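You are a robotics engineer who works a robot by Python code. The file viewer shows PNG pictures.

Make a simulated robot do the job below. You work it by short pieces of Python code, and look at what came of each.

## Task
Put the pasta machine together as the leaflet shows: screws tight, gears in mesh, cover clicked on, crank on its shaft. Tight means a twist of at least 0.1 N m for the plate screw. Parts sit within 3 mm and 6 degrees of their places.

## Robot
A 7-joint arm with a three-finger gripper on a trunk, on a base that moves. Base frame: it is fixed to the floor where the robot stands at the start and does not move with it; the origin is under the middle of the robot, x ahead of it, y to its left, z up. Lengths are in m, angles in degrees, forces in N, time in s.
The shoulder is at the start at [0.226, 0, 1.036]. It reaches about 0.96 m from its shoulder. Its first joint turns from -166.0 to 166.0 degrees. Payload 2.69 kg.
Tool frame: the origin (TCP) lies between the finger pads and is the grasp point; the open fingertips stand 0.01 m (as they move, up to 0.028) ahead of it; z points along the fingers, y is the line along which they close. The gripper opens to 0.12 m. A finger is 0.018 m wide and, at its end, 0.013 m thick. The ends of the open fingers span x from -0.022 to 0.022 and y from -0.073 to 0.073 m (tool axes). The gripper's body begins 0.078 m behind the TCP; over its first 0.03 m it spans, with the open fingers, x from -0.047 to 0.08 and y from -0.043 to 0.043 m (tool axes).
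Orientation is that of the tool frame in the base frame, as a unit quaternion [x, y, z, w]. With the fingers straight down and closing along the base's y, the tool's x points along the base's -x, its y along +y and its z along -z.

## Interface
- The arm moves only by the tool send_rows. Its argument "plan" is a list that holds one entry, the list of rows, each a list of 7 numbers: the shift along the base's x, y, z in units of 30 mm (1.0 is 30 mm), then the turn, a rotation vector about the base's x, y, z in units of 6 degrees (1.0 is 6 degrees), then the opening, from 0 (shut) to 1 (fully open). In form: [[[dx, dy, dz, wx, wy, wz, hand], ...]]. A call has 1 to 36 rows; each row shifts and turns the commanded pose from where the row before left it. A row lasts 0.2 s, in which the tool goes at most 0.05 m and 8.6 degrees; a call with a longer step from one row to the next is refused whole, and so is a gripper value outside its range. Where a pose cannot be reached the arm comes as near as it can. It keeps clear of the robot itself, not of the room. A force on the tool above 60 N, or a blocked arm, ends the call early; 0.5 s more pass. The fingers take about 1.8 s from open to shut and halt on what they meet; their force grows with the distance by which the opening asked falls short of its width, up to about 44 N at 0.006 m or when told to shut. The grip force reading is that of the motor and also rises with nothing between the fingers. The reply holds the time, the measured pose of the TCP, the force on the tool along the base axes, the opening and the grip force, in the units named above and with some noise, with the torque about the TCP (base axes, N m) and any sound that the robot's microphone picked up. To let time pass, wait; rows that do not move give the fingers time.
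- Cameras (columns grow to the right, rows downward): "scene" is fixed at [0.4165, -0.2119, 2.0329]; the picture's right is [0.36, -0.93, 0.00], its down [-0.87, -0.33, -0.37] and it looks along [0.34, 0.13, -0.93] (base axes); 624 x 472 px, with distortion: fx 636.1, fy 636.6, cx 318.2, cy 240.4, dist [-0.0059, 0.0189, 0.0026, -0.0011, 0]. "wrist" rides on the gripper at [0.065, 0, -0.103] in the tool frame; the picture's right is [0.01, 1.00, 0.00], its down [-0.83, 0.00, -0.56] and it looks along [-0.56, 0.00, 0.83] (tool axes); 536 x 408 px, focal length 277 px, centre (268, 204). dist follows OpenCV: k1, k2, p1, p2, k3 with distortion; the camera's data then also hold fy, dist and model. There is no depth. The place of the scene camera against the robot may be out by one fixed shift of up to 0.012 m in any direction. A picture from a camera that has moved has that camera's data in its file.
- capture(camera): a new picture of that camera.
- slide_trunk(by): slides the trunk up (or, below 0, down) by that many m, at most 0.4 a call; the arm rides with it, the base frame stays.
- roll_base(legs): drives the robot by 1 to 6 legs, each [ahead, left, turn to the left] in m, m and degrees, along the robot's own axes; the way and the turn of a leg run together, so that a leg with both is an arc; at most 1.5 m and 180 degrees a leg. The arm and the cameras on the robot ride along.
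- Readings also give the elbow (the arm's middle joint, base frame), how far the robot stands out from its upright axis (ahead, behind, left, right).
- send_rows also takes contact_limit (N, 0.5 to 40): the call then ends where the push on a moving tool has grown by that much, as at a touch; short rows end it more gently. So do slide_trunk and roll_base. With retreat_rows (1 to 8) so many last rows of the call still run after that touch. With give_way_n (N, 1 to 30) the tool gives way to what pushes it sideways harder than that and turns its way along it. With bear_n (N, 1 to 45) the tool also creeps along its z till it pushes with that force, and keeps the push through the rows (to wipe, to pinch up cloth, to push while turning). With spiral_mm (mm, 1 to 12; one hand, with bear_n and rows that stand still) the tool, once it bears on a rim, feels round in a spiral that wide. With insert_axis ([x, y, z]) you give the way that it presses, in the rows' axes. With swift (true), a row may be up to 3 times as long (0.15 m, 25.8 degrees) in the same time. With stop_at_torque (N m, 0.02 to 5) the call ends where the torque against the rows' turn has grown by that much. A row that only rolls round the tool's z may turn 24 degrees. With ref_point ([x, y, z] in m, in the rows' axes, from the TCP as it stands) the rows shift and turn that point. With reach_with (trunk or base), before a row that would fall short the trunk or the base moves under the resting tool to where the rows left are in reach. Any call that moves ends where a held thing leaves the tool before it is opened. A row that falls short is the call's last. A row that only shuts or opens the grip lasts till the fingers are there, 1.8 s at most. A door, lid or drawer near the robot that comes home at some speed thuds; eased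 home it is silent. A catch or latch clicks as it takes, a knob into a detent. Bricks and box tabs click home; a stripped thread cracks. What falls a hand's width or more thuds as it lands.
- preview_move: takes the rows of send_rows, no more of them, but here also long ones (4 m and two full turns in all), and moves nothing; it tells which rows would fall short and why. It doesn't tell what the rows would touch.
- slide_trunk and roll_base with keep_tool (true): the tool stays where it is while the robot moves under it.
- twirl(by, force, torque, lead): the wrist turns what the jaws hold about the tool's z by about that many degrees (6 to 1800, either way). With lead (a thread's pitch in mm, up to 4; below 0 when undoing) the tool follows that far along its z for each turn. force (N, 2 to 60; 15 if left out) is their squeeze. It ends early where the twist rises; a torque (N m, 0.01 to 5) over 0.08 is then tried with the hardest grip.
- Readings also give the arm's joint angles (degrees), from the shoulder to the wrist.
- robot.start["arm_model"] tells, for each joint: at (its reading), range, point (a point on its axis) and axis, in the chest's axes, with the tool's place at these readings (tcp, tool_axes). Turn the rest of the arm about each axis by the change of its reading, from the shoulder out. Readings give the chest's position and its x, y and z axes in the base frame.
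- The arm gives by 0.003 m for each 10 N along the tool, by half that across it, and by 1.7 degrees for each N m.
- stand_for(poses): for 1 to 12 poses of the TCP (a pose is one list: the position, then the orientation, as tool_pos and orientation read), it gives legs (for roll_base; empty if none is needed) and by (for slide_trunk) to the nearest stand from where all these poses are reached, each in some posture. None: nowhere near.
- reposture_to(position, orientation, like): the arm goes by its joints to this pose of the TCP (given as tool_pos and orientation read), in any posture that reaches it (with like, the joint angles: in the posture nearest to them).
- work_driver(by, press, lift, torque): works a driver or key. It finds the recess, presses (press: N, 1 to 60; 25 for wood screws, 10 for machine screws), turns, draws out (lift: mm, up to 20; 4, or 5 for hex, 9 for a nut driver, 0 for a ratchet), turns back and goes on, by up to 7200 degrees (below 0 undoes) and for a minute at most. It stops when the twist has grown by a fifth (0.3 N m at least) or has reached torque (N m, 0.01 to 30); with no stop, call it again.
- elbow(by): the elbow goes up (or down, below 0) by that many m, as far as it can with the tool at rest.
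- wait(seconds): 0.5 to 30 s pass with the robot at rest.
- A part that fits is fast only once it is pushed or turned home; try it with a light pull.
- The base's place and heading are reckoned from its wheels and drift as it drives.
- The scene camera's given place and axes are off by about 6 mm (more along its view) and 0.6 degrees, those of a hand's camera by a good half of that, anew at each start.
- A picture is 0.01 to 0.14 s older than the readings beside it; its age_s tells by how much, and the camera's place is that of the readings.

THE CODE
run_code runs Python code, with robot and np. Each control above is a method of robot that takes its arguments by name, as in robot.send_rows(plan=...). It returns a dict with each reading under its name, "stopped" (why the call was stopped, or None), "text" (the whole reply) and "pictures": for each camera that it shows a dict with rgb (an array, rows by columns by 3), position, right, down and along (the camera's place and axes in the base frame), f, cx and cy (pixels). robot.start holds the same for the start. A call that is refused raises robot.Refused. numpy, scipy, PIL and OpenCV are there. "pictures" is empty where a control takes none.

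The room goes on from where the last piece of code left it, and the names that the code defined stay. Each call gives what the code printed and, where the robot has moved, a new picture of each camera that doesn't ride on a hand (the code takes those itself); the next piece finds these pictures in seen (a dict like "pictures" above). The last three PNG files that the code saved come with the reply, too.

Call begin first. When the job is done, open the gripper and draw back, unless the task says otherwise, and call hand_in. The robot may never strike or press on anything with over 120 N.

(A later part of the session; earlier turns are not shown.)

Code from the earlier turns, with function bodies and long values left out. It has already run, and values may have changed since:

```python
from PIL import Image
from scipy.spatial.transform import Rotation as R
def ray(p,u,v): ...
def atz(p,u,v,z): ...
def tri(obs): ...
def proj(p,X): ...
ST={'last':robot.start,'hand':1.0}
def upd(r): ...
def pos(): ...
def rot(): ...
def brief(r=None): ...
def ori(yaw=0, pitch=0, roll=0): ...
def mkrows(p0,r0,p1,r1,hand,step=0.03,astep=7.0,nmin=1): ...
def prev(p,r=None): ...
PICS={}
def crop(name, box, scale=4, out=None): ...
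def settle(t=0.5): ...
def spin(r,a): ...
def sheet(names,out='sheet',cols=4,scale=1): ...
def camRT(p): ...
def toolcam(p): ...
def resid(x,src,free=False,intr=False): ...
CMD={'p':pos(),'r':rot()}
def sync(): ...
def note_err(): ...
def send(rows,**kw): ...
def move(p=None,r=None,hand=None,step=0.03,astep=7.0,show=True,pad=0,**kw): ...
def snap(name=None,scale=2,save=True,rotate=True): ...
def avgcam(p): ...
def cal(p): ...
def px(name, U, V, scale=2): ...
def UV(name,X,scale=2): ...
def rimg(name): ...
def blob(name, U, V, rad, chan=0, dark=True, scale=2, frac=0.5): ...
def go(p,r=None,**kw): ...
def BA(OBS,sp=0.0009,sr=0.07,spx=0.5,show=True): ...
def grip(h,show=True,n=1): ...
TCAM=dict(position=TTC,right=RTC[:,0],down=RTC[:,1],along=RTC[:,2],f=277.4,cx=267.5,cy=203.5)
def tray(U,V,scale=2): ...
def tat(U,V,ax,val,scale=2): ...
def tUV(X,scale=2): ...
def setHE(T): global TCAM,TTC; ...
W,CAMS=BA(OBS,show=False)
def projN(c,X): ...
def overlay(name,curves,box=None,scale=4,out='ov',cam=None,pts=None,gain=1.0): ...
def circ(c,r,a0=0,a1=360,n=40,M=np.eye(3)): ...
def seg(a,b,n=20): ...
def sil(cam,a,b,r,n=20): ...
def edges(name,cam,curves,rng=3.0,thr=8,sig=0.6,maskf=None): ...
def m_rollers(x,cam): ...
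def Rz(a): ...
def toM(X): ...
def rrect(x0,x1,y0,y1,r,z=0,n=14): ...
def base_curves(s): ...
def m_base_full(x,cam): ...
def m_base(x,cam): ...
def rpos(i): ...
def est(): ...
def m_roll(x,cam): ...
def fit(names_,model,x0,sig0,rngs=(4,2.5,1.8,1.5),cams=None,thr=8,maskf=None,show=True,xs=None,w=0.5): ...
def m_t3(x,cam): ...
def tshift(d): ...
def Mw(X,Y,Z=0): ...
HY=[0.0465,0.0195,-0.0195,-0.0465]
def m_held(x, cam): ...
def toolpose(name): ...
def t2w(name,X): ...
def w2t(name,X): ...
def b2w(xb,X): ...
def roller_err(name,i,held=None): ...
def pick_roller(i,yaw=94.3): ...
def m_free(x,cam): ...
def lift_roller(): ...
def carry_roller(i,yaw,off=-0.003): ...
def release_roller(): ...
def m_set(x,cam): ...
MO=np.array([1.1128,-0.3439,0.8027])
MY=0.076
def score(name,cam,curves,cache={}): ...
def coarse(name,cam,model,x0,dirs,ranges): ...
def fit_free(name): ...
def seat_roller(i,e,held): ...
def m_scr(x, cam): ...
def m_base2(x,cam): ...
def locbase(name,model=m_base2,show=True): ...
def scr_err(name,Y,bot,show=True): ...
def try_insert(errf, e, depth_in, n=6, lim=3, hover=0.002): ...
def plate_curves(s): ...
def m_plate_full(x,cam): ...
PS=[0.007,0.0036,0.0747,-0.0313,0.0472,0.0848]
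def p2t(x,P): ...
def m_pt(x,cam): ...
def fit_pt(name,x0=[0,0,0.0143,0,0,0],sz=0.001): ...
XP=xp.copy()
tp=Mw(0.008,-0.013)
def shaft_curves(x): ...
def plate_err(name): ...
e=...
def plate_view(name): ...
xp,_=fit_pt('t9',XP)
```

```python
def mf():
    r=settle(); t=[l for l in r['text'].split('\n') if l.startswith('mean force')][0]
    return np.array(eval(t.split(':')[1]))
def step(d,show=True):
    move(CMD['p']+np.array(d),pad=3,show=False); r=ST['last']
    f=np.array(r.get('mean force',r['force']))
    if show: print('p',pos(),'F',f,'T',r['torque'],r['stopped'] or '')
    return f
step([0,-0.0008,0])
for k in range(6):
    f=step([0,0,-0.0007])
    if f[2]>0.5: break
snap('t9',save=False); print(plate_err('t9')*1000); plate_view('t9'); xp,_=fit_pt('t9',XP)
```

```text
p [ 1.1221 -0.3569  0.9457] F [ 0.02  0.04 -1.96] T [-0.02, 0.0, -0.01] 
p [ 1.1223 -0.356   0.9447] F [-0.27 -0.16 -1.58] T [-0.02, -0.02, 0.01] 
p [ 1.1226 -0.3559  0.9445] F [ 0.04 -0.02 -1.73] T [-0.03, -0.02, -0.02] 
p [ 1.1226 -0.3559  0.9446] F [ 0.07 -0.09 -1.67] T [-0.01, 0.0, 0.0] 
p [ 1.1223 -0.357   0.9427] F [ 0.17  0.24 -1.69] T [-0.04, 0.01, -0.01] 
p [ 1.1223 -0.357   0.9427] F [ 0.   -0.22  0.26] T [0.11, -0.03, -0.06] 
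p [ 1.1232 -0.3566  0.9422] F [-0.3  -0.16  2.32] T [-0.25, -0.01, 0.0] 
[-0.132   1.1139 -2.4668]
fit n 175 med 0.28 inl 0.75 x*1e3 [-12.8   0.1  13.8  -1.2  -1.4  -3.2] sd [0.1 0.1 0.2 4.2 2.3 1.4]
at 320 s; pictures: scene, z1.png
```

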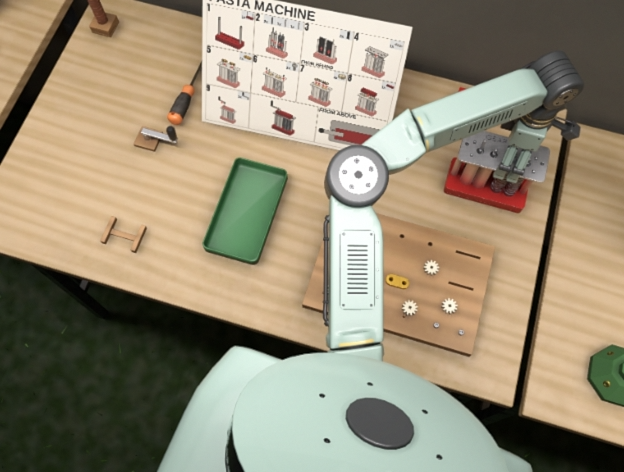

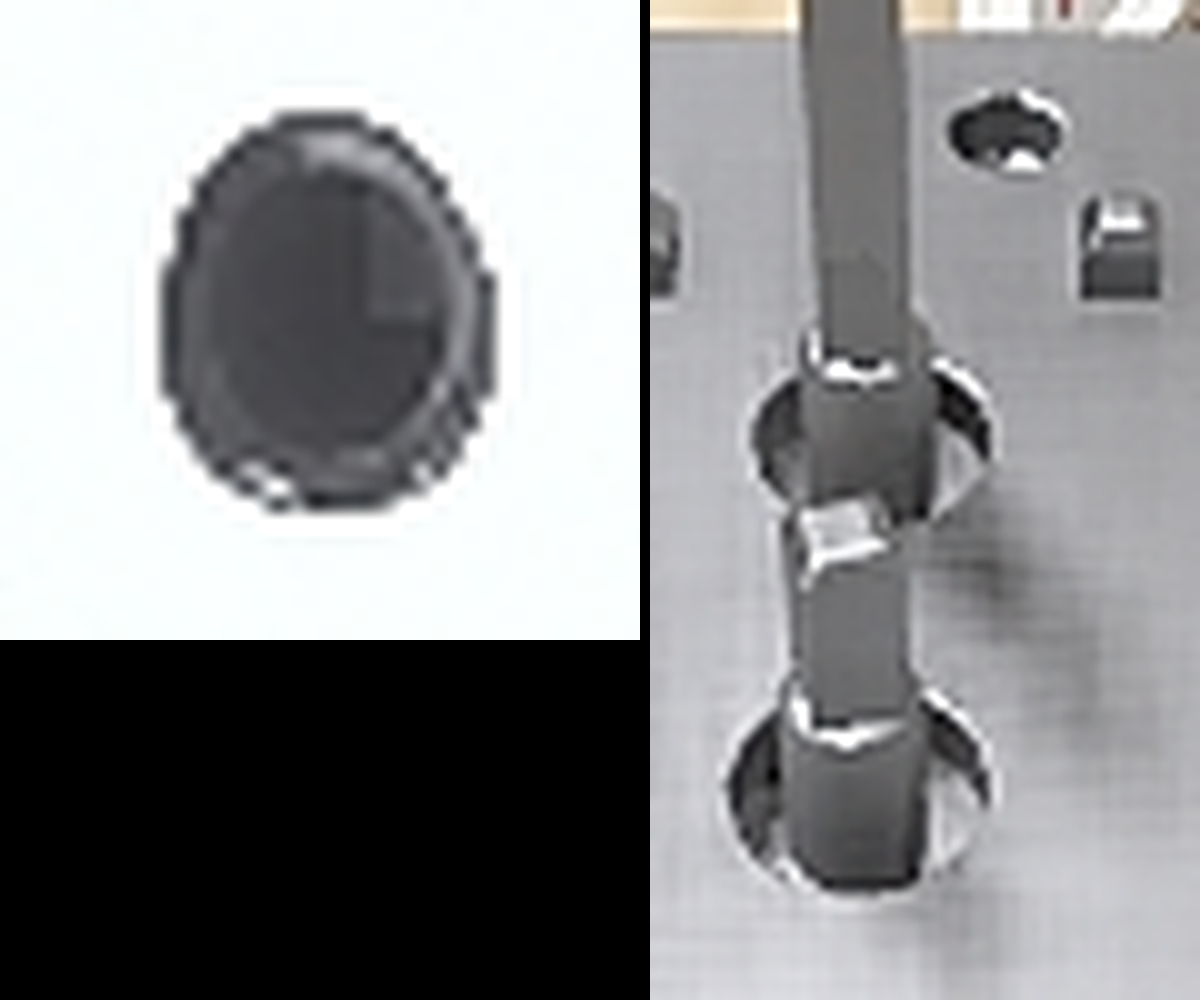

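```python
grip(0.63,n=2,show=False); grip(0.70,n=2,show=False); grip(0.80,n=3); snap('u0',save=False)
xp,_=fit_pt('u0',XP)
move(CMD['p']+[0,0,0.03],step=0.008,show=False); move(CMD['p']+[0,0,0.035],step=0.015,pad=2,hand=1.0,show=False); snap('u1',save=False)
def over(X,yaw,h,show=False,**kw):
    # put the camera straight above X, with the TCP at height h
    r=ori(yaw); d=r.apply([0.058,0.001,0]); return go([X[0]-d[0],X[1]-d[1],h],r,pad=2,show=show,**kw)
def zoom(name,X,half=20,scale=16,gain=1.0):
    u,v=projN(cal(PICS[name]),X)[0]; u,v=int(round(u)),int(round(v))
    return Image.fromarray(overlay(name,[],(u-half,v-half,u+half,v+half),scale,None,gain=gain))
def row(ims,out='z1'):
    im=Image.new('RGB',(sum(i.width for i in ims),max(i.height for i in ims))); x=0
    for i in ims: im.paste(i,(x,0)); x+=i.width
    im.save(out+'.png')
PL=Mw(0.008,0.0747,0.126); PR=Mw(0.008,-0.0747,0.126)
over(PR,94.4,1.0); over(PR,94.4,0.975); snap('u2',save=False)
over(PR,94.4,1.01); over(PL,94.4,1.01); over(PL,94.4,0.975); snap('u3')
row([zoom('u2',PR),zoom('u3',PL)])
```

```text
t324 p [ 1.122  -0.3575  0.9458] z [ 0. -0. -1.] yaw 94.6 F [0.0, 0.2, -0.5] T [-0.03, 0.0, 0.04] w 0.0963 ff 0.1 J [-29.5, 107.0, 89.7, 75.8, 73.5, 94.4, 38.0] | None ['mean force: [-0.13, -0.01, -0.31]', "joints allow a turn about the tool's z of: [130.0, -210.0]"]
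fit n 178 med 0.35 inl 0.70 x*1e3 [-12.5   0.1  15.5   0.7   1.6  -0.1] sd [0.2 0.1 0.2 4.3 2.8 1.5]
at 331 s; pictures: scene, u3.png, z1.png
```

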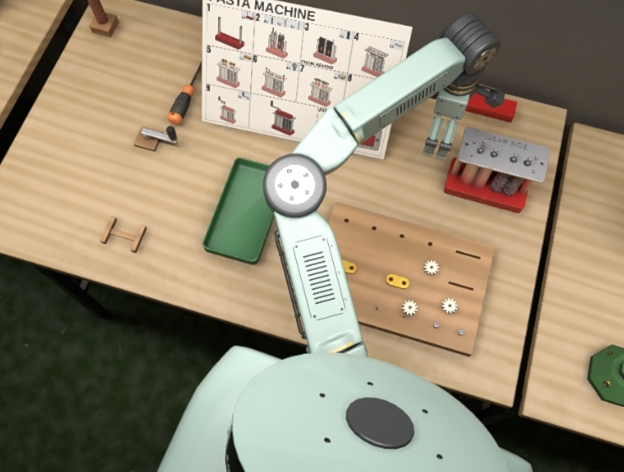

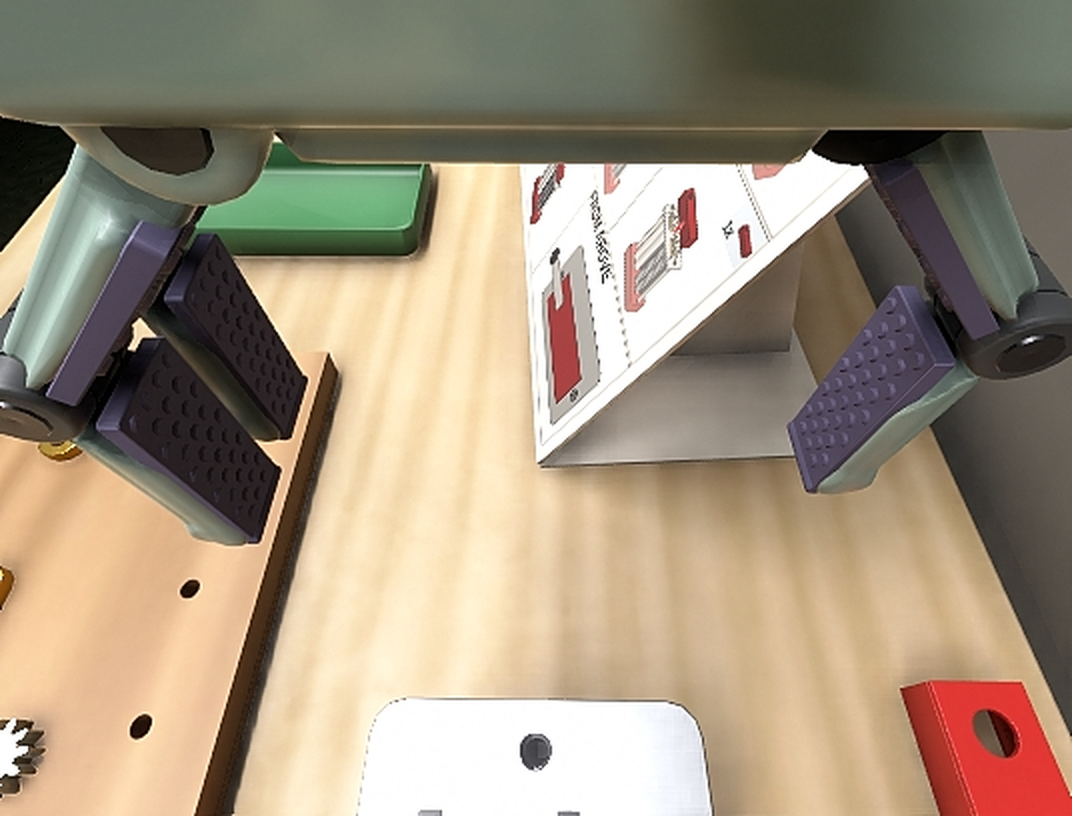

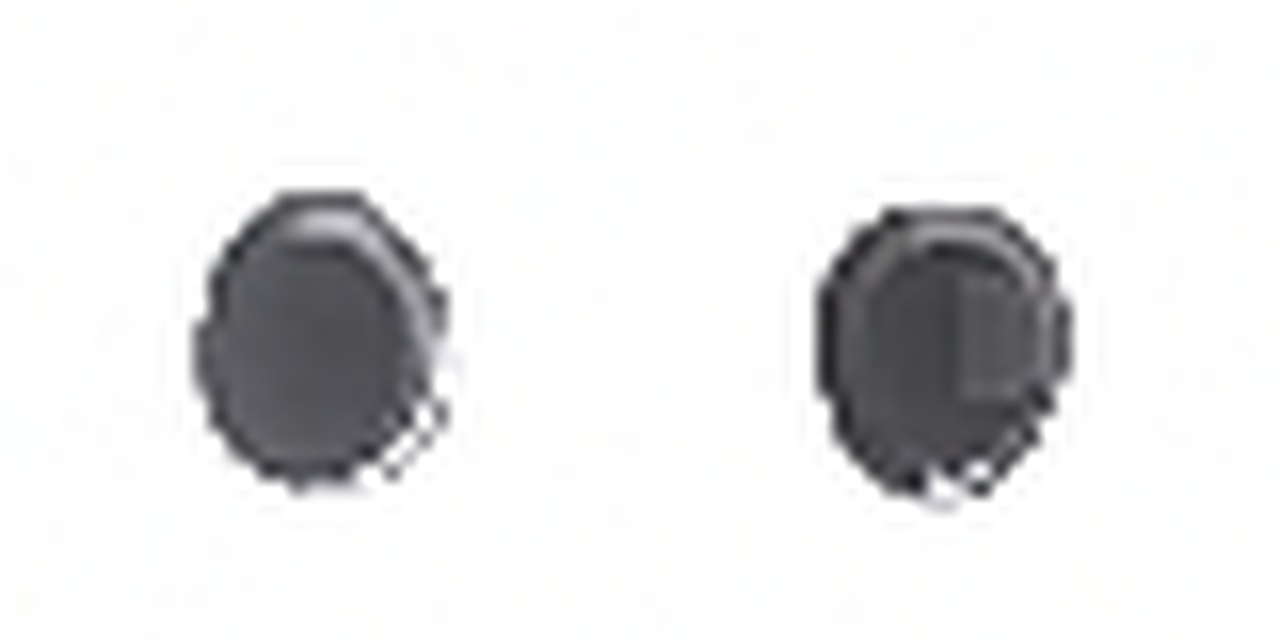

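```python
def m_plate(x,cam):
    M=R.from_rotvec([x[4],x[5],0]).as_matrix()@Rz(x[3]); return [c@M.T+x[:3] for c in plate_curves(PS)]
over(PL,94.4,1.01)
go([1.07,-0.33,1.0],ori(4.4),pad=2,show=False); snap('u4')
x,pts=fit(['u0','u1','u2','u4'],m_plate,np.r_[Mw(0,0,0.126),MY,0,0],[.002,.002,.002,.01,.002,.002])
PO=x[:3].copy(); PY=x[3]
overlay('u4',m_plate(x,None),(120,140,420,300),5,'ov1',pts=pts[3])
lk=(W['l2a']+W['l2b'])/2
go([0.95,-0.26,1.0],ori(94.3),show=False,hand=0.35)
go([lk[0],lk[1],0.92],show=False)
go([lk[0],lk[1],0.86],pad=2,step=0.015); snap('k1'); print(ST['last']['elbow'])
```

```text
fit n 650 med 0.50 inl 0.57 x*1e3 [1112.5 -344.8  929.2   79.6    0.3   -0.3] sd [0.1 0.1 0.1 1.1 1.4 1.9]
t341 p [ 0.8389 -0.2331  0.8632] z [-0.002  0.004 -1.   ] yaw 94.8 F [-0.7, 0.9, -0.7] T [0.01, -0.02, 0.0] w 0.0419 ff 0.1 J [-76.0, 102.5, 82.4, 140.8, 76.3, 85.3, 20.1] | None ['mean force: [0.53, 0.71, -0.22]', "joints allow a turn about the tool's z of: [150.0, -110.0]"]
[0.6603, 0.0787, 1.1204]
at 341 s; pictures: scene, u4.png, ov1.png, k1.png
```

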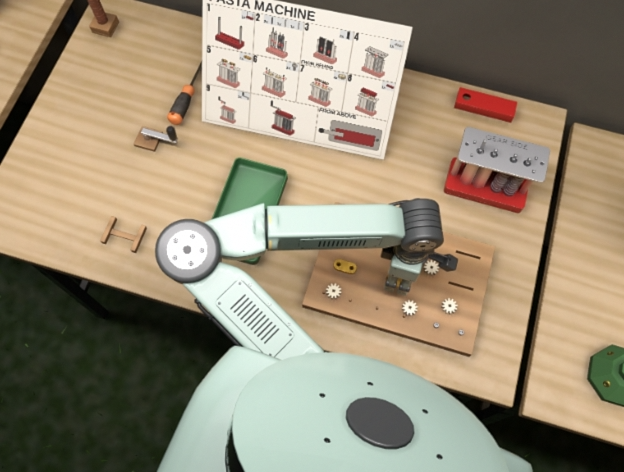

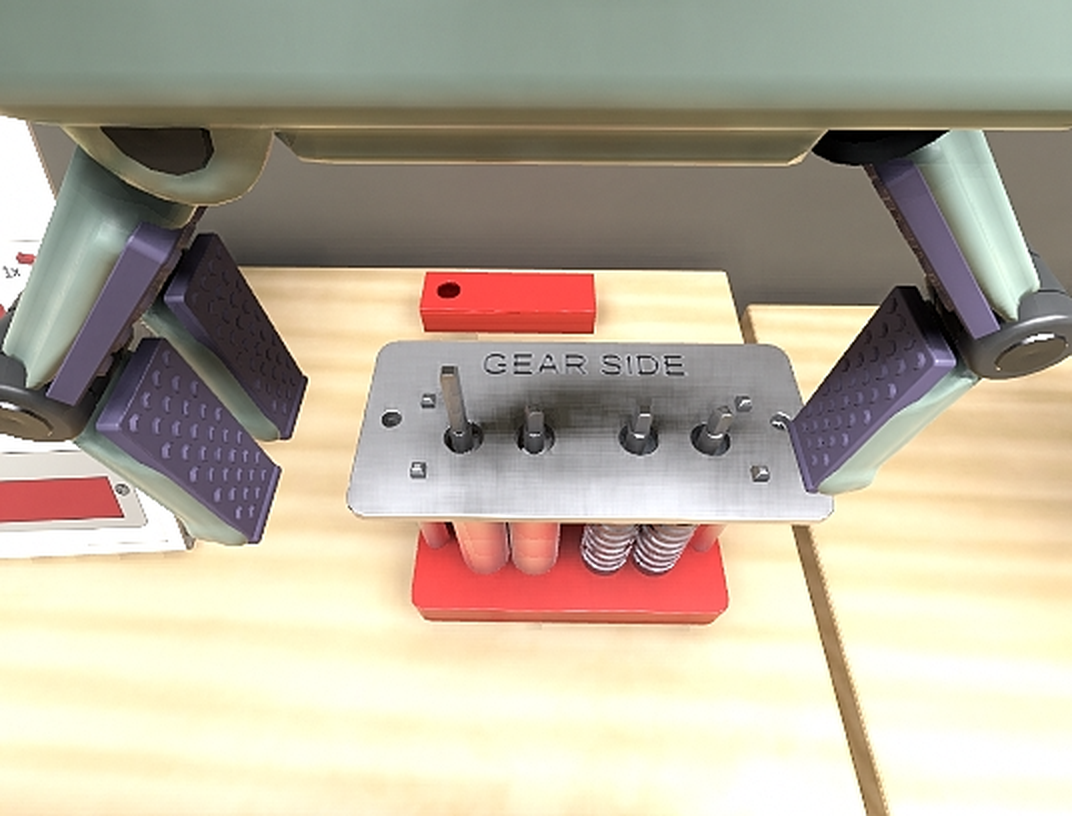

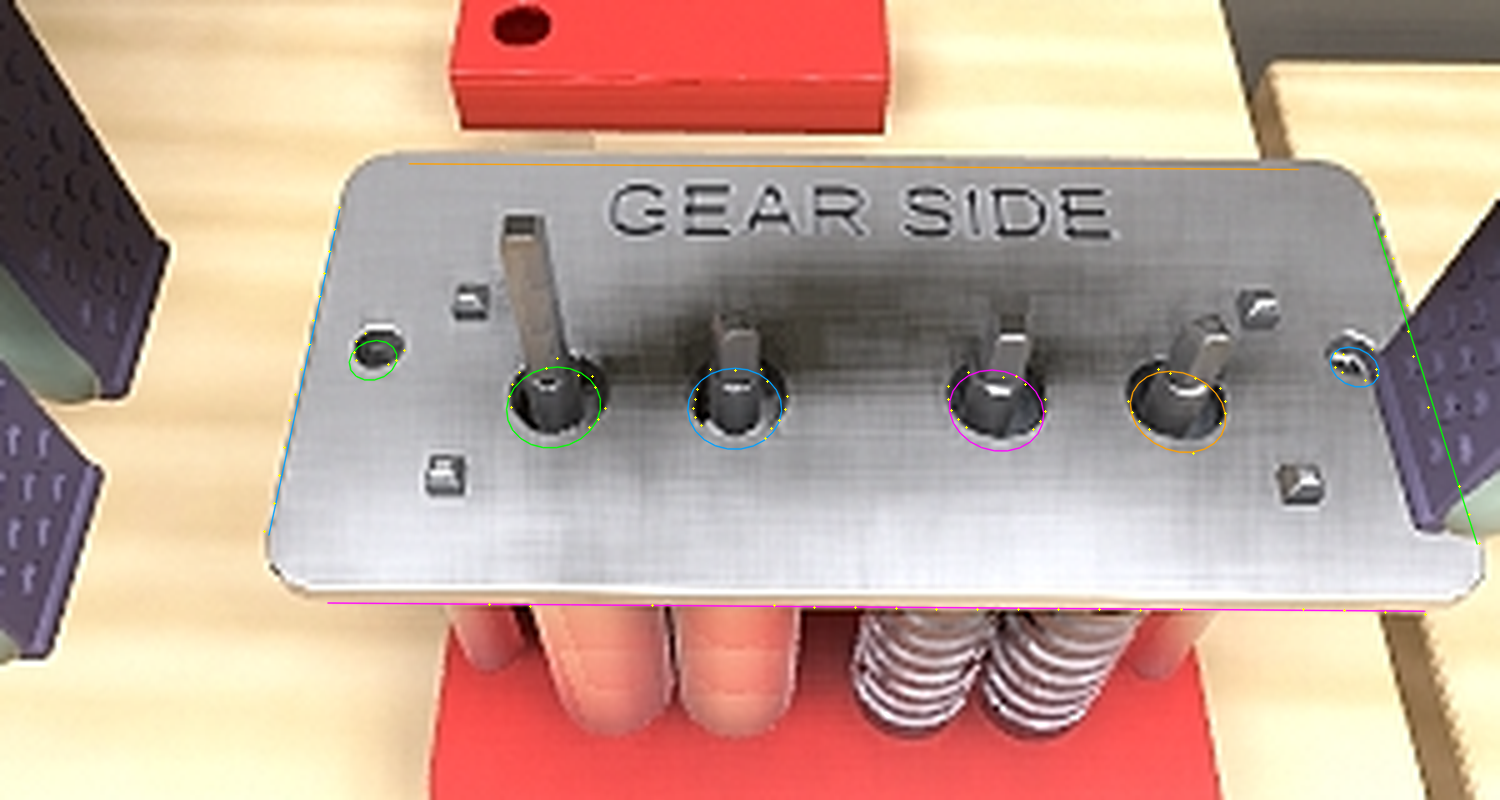

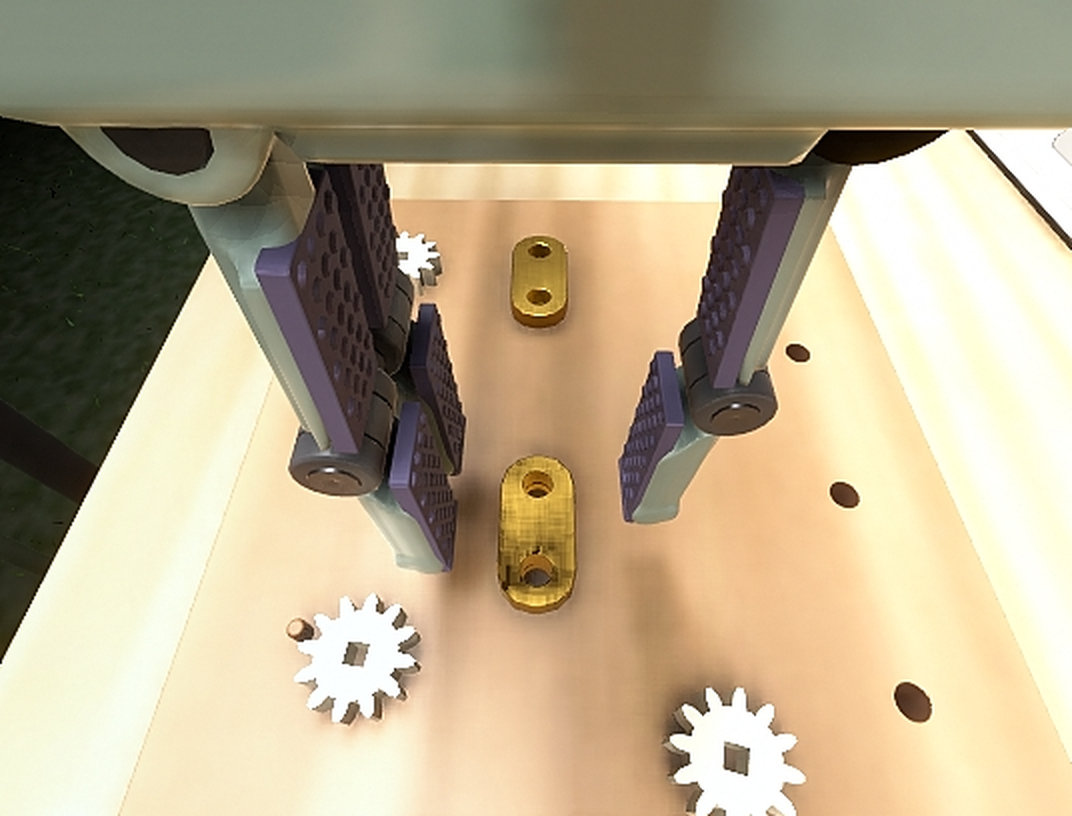

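```python
def link_curves(s):
    hr,w=s
    return [circ([sg*0.0135,0,0],hr,n=20) for sg in(1,-1)]+[circ([0.0135,0,0],w,-85,85,n=16),circ([-0.0135,0,0],w,95,265,n=16),seg([-0.012,w,0],[0.012,w,0],12),seg([-0.012,-w,0],[0.012,-w,0],12)]
def m_linkt(x,cam): return [c@Rz(x[3]).T+x[:3] for c in link_curves(x[4:6])]
def fit_link(name,z,sz=0.001,LS=[0.0044,0.0108],ss=0.0003):
    g=np.arange(-0.004,0.0041,0.0005); x0=[0,0,z,0,*LS]
    xs=coarse(name,TCAM,m_linkt,x0,[[1,0,0,0,0,0],[0,1,0,0,0,0]],[g,g])
    return fit(name,m_linkt,x0,[.004,.004,sz,.02,ss,ss],cams=[TCAM],xs=xs,rngs=(2,1.5,1.2))
x,pts=fit_link('k1',0.8632-0.808); overlay('k1',m_linkt(x,None),(230,215,310,320),8,'ov1',cam=TCAM,pts=pts[0])
move(tshift([x[0],x[1],0.022]),step=0.008,pad=2,hand=0.28)
r=move(CMD['p']+[0,0,-0.02],step=0.001,contact_limit=3); settle(); brief(); snap('k2')
x,pts=fit_link('k2',0.0205,0.002); overlay('k2',m_linkt(x,None),(225,180,315,305),8,'ov2',cam=TCAM,pts=pts[0]);
```

```text
fit n 88 med 0.33 inl 0.73 x*1e3 [-1.   1.  55.   5.5  4.6 10.9] sd [0.4 0.1 0.9 9.4 0.1 0.1]
t342 p [ 0.8375 -0.2341  0.8413] z [-0.002  0.004 -1.   ] yaw 94.8 F [-0.2, -0.3, 0.8] T [-0.01, -0.01, -0.01] w 0.0333 ff 0.1 J [-75.7, 101.3, 86.1, 141.6, 80.0, 83.8, 19.4] | None ['mean force: [0.0, -0.3, -0.27]', "joints allow a turn about the tool's z of: [150.0, -160.0]"]
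t345 p [ 0.8379 -0.2334  0.8328] z [-0.002  0.004 -1.   ] yaw 94.8 F [-0.5, 0.3, 0.6] T [0.0, 0.03, 0.0] w 0.0333 ff 0.1 J [-75.4, 100.9, 87.6, 141.8, 81.4, 83.2, 19.0] | stopped in row 11: the force on the tool changed by as much as was asked; the commanded pose now lies on the row's line, as far along as the tool got ["joints allow a turn about the tool's z of: [150.0, -180.0]", "stopped in row 11: the force on the tool changed by as much as was asked; the commanded pose now lies on the row's line, as far along as the tool got"]
t345 p [ 0.838  -0.2341  0.8343] z [ 0.001  0.004 -1.   ] yaw 94.8 F [-0.4, -1.4, 0.4] T [-0.01, 0.0, -0.02] w 0.0333 ff 0.0 J [-75.4, 101.0, 87.4, 141.7, 81.2, 83.3, 19.0] | None ['mean force: [0.09, -0.1, 0.1]']
fit n 73 med 0.33 inl 0.79 x*1e3 [ 2.3 -0.3 20.2  3.7  4.4 10.6] sd [0.6 0.1 1.1 8.6 0.2 0.2]
at 345 s; pictures: scene, ov1.png, k2.png, ov2.png
```

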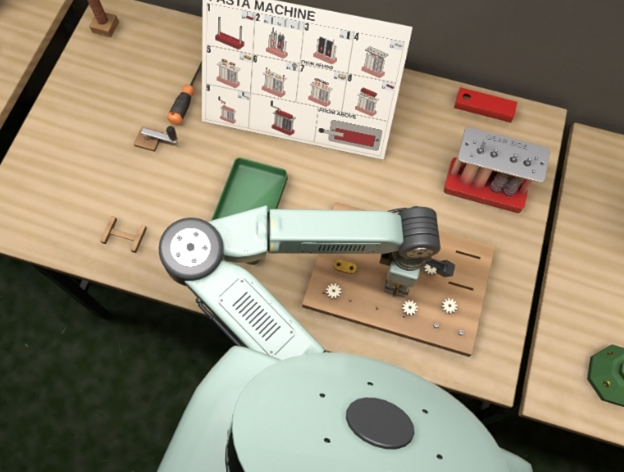

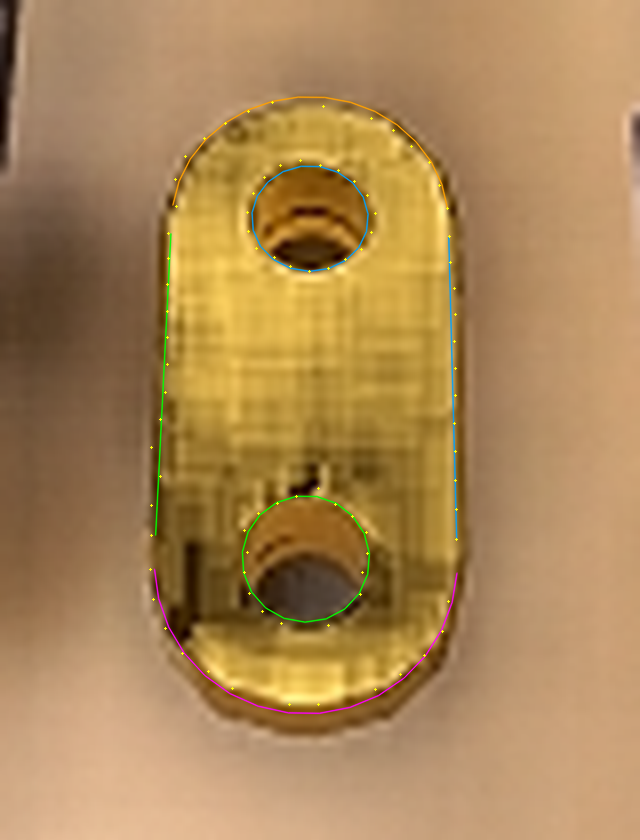

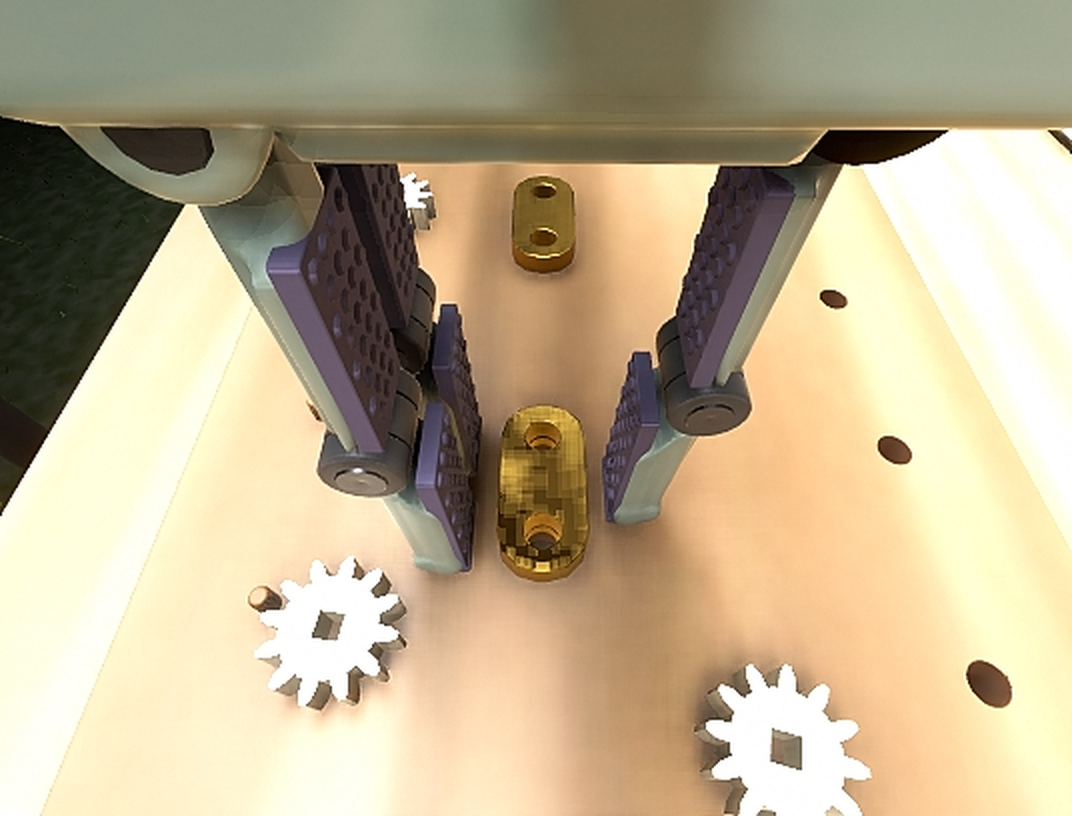

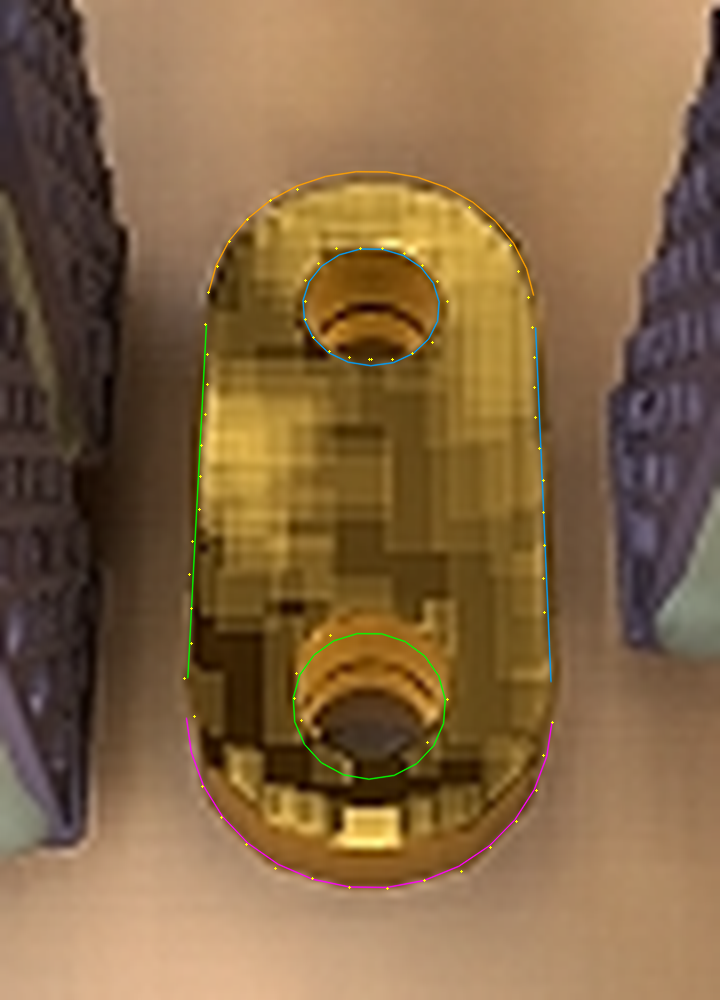

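```python
for z in(0.022,0.024,0.026,0.028):
    a=tat(271.4,218.0,2,z,1); b=tat(271.4,265.6,2,z,1); print(z,np.linalg.norm(a-b),(a+b)/2)
x,pts=fit('k2',m_linkt,[0,-0.0003,0.026,0,0.0046,0.0108],[.001,.001,.001,.02,.0003,.0003],cams=[TCAM],rngs=(1.5,1.2,1.0))
overlay('k2',m_linkt(x,None),(225,180,315,305),8,'ov2',cam=TCAM,pts=pts[0]);
```

```text
0.022 0.02632092578586648 [ 0.0008 -0.0004  0.022 ]
0.024 0.02674071726570485 [-0.0002 -0.0004  0.024 ]
0.026 0.027160508745543245 [-0.0012 -0.0004  0.026 ]
0.028 0.027580300225381636 [-0.0022 -0.0005  0.028 ]
fit n 69 med 0.29 inl 0.87 x*1e3 [ 0.3 -0.4 25.6  2.7  4.5 11. ] sd [0.4 0.1 0.8 8.9 0.2 0.1]
at 345 s; pictures: ov2.png
```

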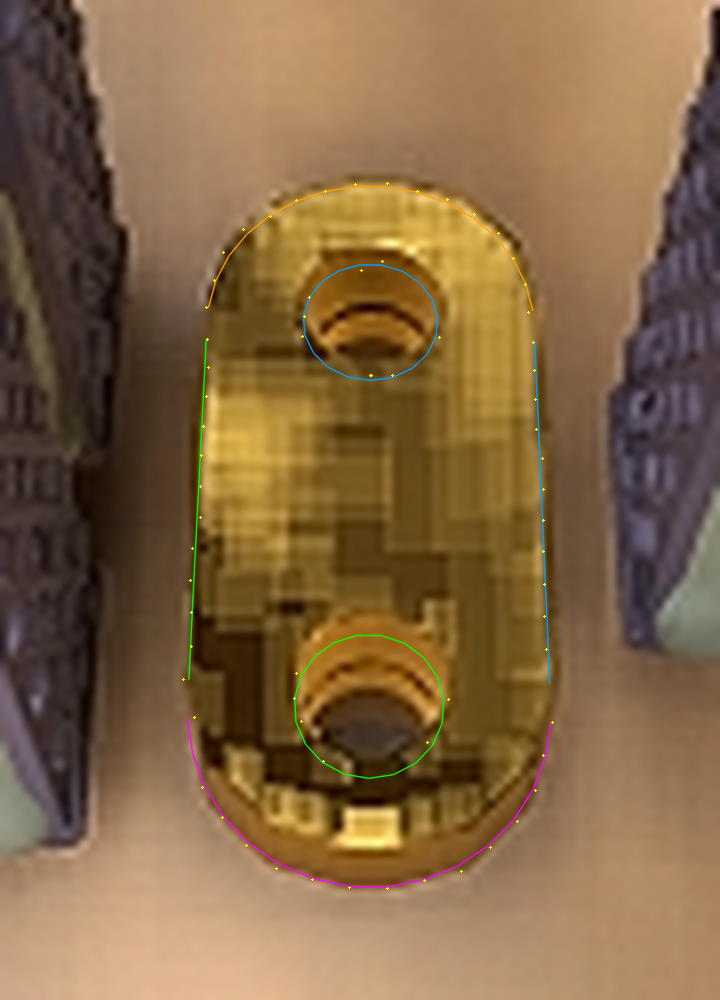

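```python
print(tat(271.4,180+848/8,0,0.0237,1),tat(271.4,180+886/8,0,0.0237,1))
for k in range(9):
    f=step([0,0,-0.0007])
    if f[2]>1.2: break
snap('k3',save=False); crop('k3',(190,180,340,305),8,'z1')
```

```text
[ 0.0237 -0.0004  0.0218] [ 0.0237 -0.0005  0.029 ]
p [ 0.8373 -0.233   0.8339] F [-0.06  0.16  0.47] T [0.02, -0.01, -0.02] 
p [ 0.8371 -0.2345  0.833 ] F [-0.07 -0.09 -0.18] T [0.03, 0.0, 0.01] 
p [ 0.8371 -0.2345  0.8331] F [-0.16  0.27 -0.23] T [-0.01, 0.03, 0.0] 
p [ 0.837  -0.2332  0.8317] F [0.37 0.21 0.17] T [-0.01, -0.04, 0.0] 
p [ 0.837  -0.2332  0.8316] F [-0.16  0.21  2.66] T [-0.02, 0.0, -0.04]
at 350 s; pictures: scene, z1.png
```

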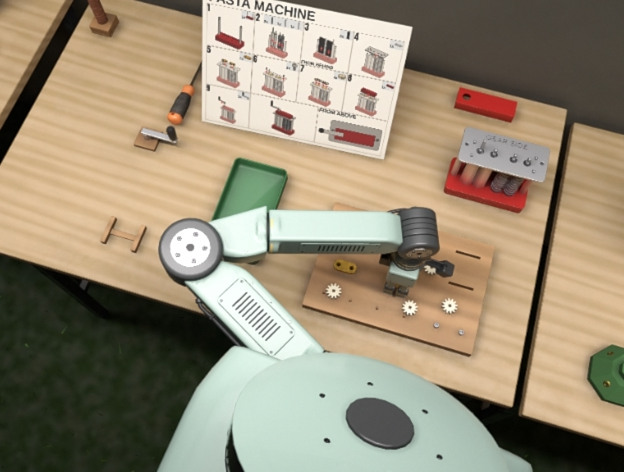

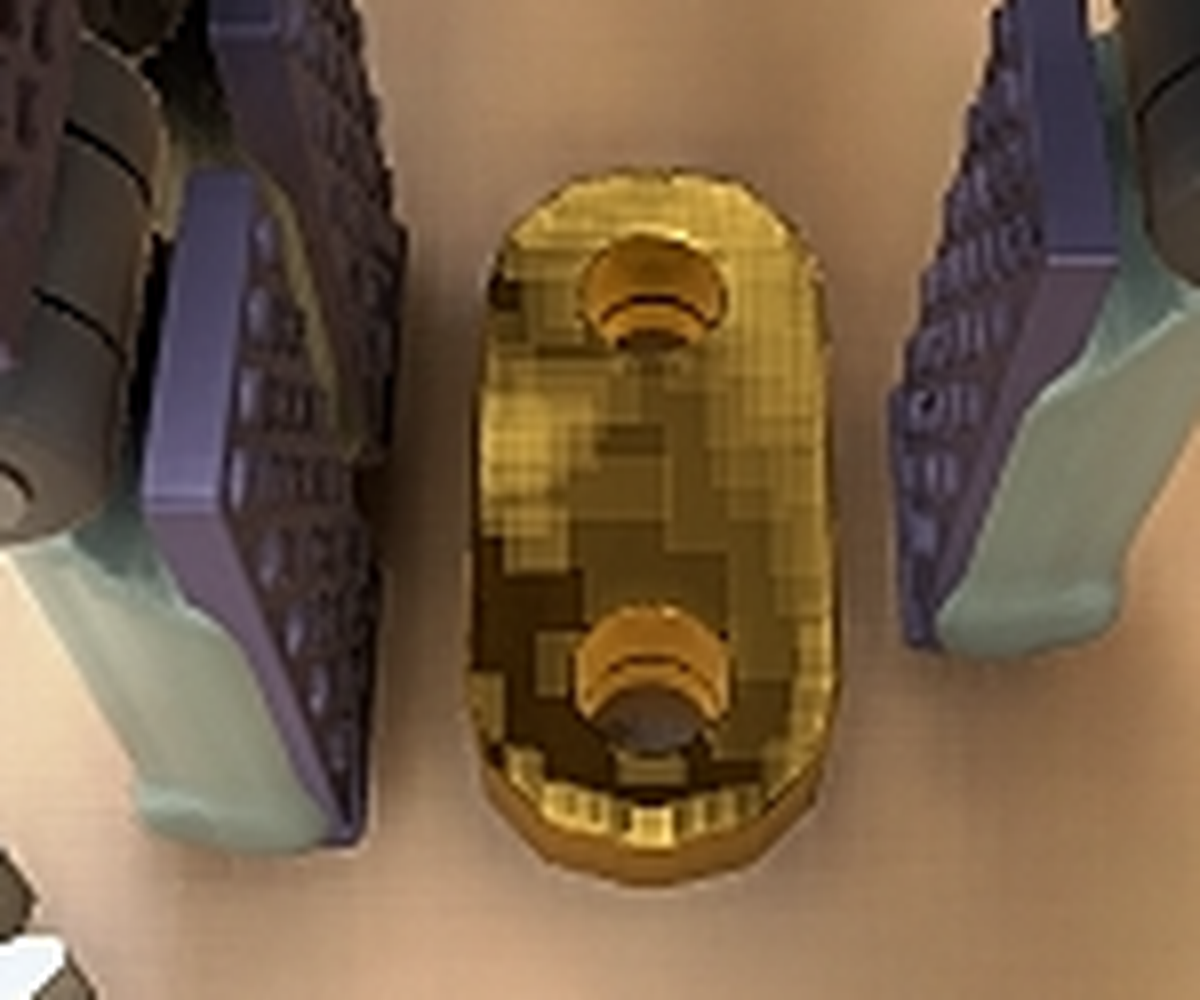

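```python
step([0,0,0.0013])
grip(0.21,n=2,show=False); grip(0.17,n=2); grip(0.10,n=4)
move(CMD['p']+[0,0,0.012],step=0.003,pad=2)
move(CMD['p']+[0,0,0.06],step=0.012,pad=2); snap('k4'); crop('k4',(190,180,340,345),7,'z1')
```

```text
p [ 0.8373 -0.2322  0.8325] F [0.17 0.16 0.02] T [-0.03, -0.02, 0.01] 
t353 p [ 0.8375 -0.2323  0.8326] z [-0.     0.006 -1.   ] yaw 94.5 F [1.9, 1.0, 0.2] T [0.03, -0.05, -0.03] w 0.0233 ff 16.9 J [-75.7, 100.9, 87.8, 142.0, 81.8, 83.1, 19.1] | None ['mean force: [1.17, 0.25, 0.29]', "joints allow a turn about the tool's z of: [150.0, -190.0]"]
t354 p [ 0.8375 -0.2323  0.8326] z [-0.     0.006 -1.   ] yaw 94.5 F [-0.1, 0.0, -0.6] T [0.05, -0.01, 0.0] w 0.0233 ff 41.7 J [-75.7, 100.9, 87.8, 142.0, 81.8, 83.0, 19.2] | None ['mean force: [0.86, 0.5, 0.06]', "joints allow a turn about the tool's z of: [150.0, -190.0]"]
t356 p [ 0.8372 -0.2319  0.8442] z [ 0.003  0.006 -1.   ] yaw 94.5 F [-1.0, 0.1, -1.1] T [-0.03, 0.02, 0.02] w 0.0233 ff 42.6 J [-76.0, 101.6, 85.7, 141.8, 79.7, 83.8, 19.4] | None ['mean force: [-0.19, -0.25, -0.7]', "joints allow a turn about the tool's z of: [150.0, -150.0]"]
t358 p [ 0.8364 -0.2318  0.9041] z [-0.     0.006 -1.   ] yaw 94.5 F [1.1, 0.9, -0.7] T [0.04, 0.02, -0.01] w 0.0233 ff 42.1 J [-77.1, 104.8, 75.5, 139.3, 69.7, 88.2, 21.4] | None ['mean force: [-0.06, 0.32, -0.09]', "joints allow a turn about the tool's z of: [150.0, -60.0]"]
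at 358 s; pictures: scene, k4.png, z1.png
```

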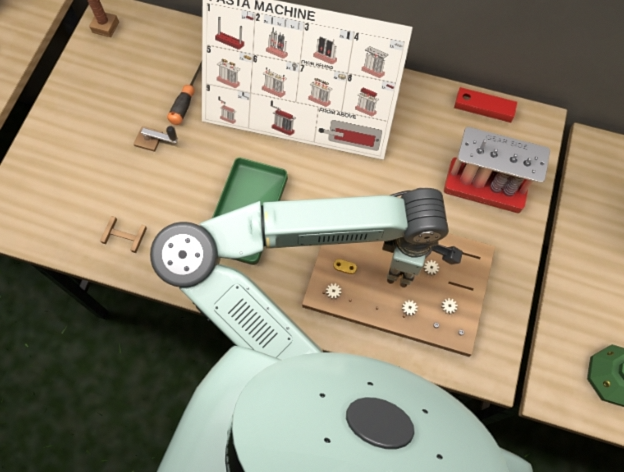

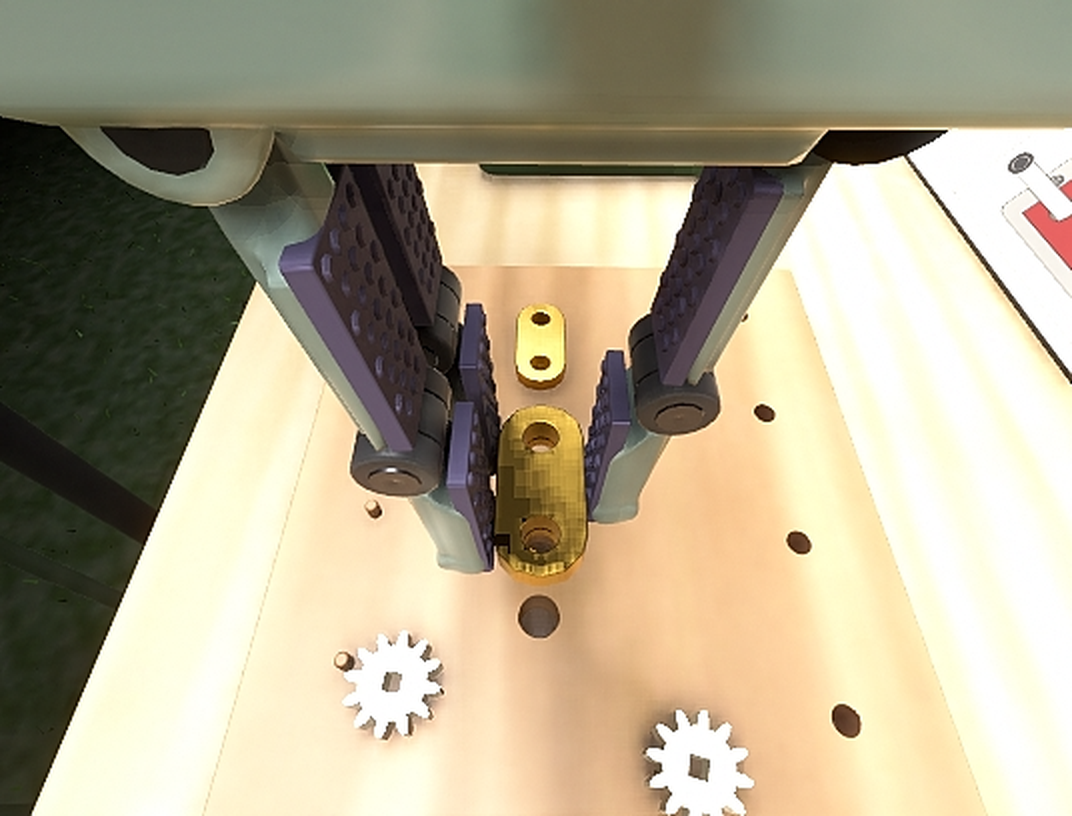

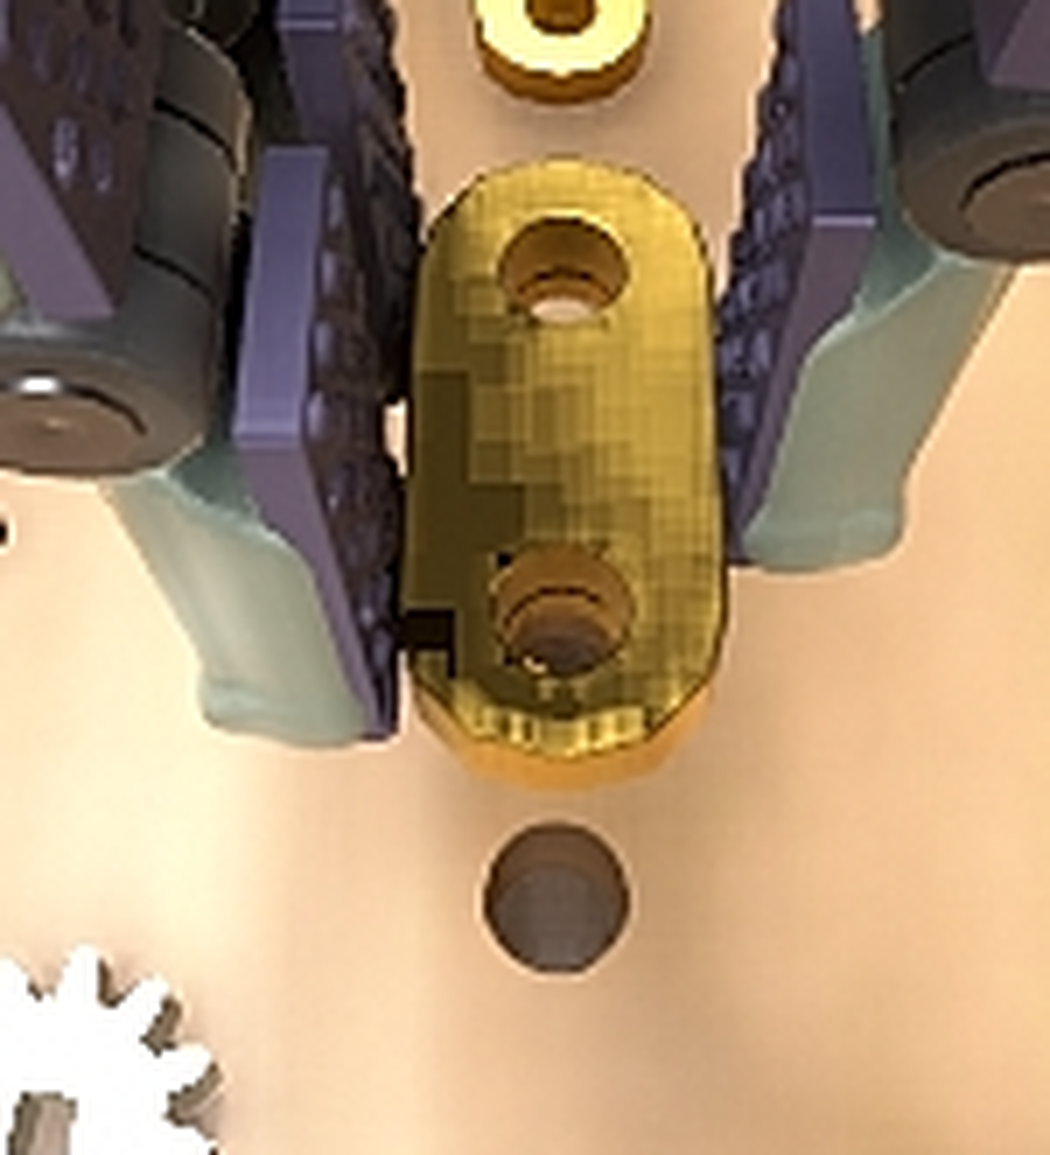

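```python
def m_lh(x,cam):
    c=link_curves([x[4],x[5]]); c=[c[0],c[1],c[3],c[4],c[5]]
    return [q@Rz(x[3]).T+x[:3] for q in c]
def link_in_hand(name):
    x0=[0,0,0.024,0,0.0047,0.0113]; g=np.arange(-0.003,0.0031,0.00025)
    xs=coarse(name,TCAM,lambda x,c:m_lh(x,c)[:2],x0,[[1,0,0,0,0,0],[0,1,0,0,0,0]],[g,[-0.0005,0,0.0005]])
    x,pts=fit(name,m_lh,x0,[.003,.001,.0008,.005,.0002,.0004],cams=[TCAM],xs=xs,rngs=(1.3,1.0,1.0),thr=6)
    overlay(name,m_lh(x,None),(235,190,305,300),8,'ov1',cam=TCAM,pts=pts[0]); return x
LH=link_in_hand('k4')
def Pw(X,Y,Z=0): return PO+Rz(PY)@np.array([X,Y,Z])
def plate_top_curves():
    o=plate_curves(PS)
    for sx in(1,-1):
        for sy in(1,-1):
            c=np.array([0.015*sx,0.0605*sy,0]); h=0.0027
            o+=[seg(c+[h,-h*.6,0],c+[h,h*.6,0],4),seg(c+[-h,-h*.6,0],c+[-h,h*.6,0],4),seg(c+[-h*.6,-h,0],c+[h*.6,-h,0],4)]
    return o
def m_plate(x,cam):
    M=R.from_rotvec([x[4],x[5],0]).as_matrix()@Rz(x[3]); return [c@M.T+x[:3] for c in plate_top_curves()]
def locplate(name,model=None,show=True):
    model=model or m_plate
    g=np.arange(-0.003,0.0031,0.00075)
    x0=np.r_[PO,PY,0,0]; xs=coarse(name,cal(PICS[name]),model,x0,[[1,0,0,0,0,0],[0,1,0,0,0,0]],[g,g])
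    return fit(name,model,x0,[.002,.002,.0007,.005,.002,.002],xs=xs,rngs=(2,1.5,1.2),show=show)
go([0.95,-0.28,1.02],ori(94.5),show=False)
t=Pw(0,0.033); go([t[0],t[1],1.02],show=False); go([t[0],t[1],1.008],pad=2,step=0.005); snap('k5')
xb,pts=locplate('k5'); overlay('k5',m_plate(xb,None),(150,190,390,408),5,'ov2',pts=pts[0]);
```

```text
fit n 73 med 0.23 inl 0.85 x*1e3 [ 0.3  0.  23.9 -0.2  4.8 11.1] sd [0.4 0.1 0.7 4.4 0.1 0.1]
t362 p [ 1.1089 -0.3111  1.0089] z [ 0. -0. -1.] yaw 94.5 F [-0.8, 0.2, -0.6] T [0.0, 0.0, 0.0] w 0.0233 ff 42.1 J [-35.4, 111.3, 84.8, 76.3, 70.3, 99.6, 41.5] | None ['mean force: [0.07, -0.27, -0.42]', "joints allow a turn about the tool's z of: [130.0, -220.0]"]
fit n 111 med 0.35 inl 0.79 x*1e3 [1112.7 -344.6  929.4   78.8   -0.1   -0.1] sd [0.1 0.2 0.4 2.8 2.  2. ]
at 362 s; pictures: scene, ov1.png, k5.png, ov2.png
```

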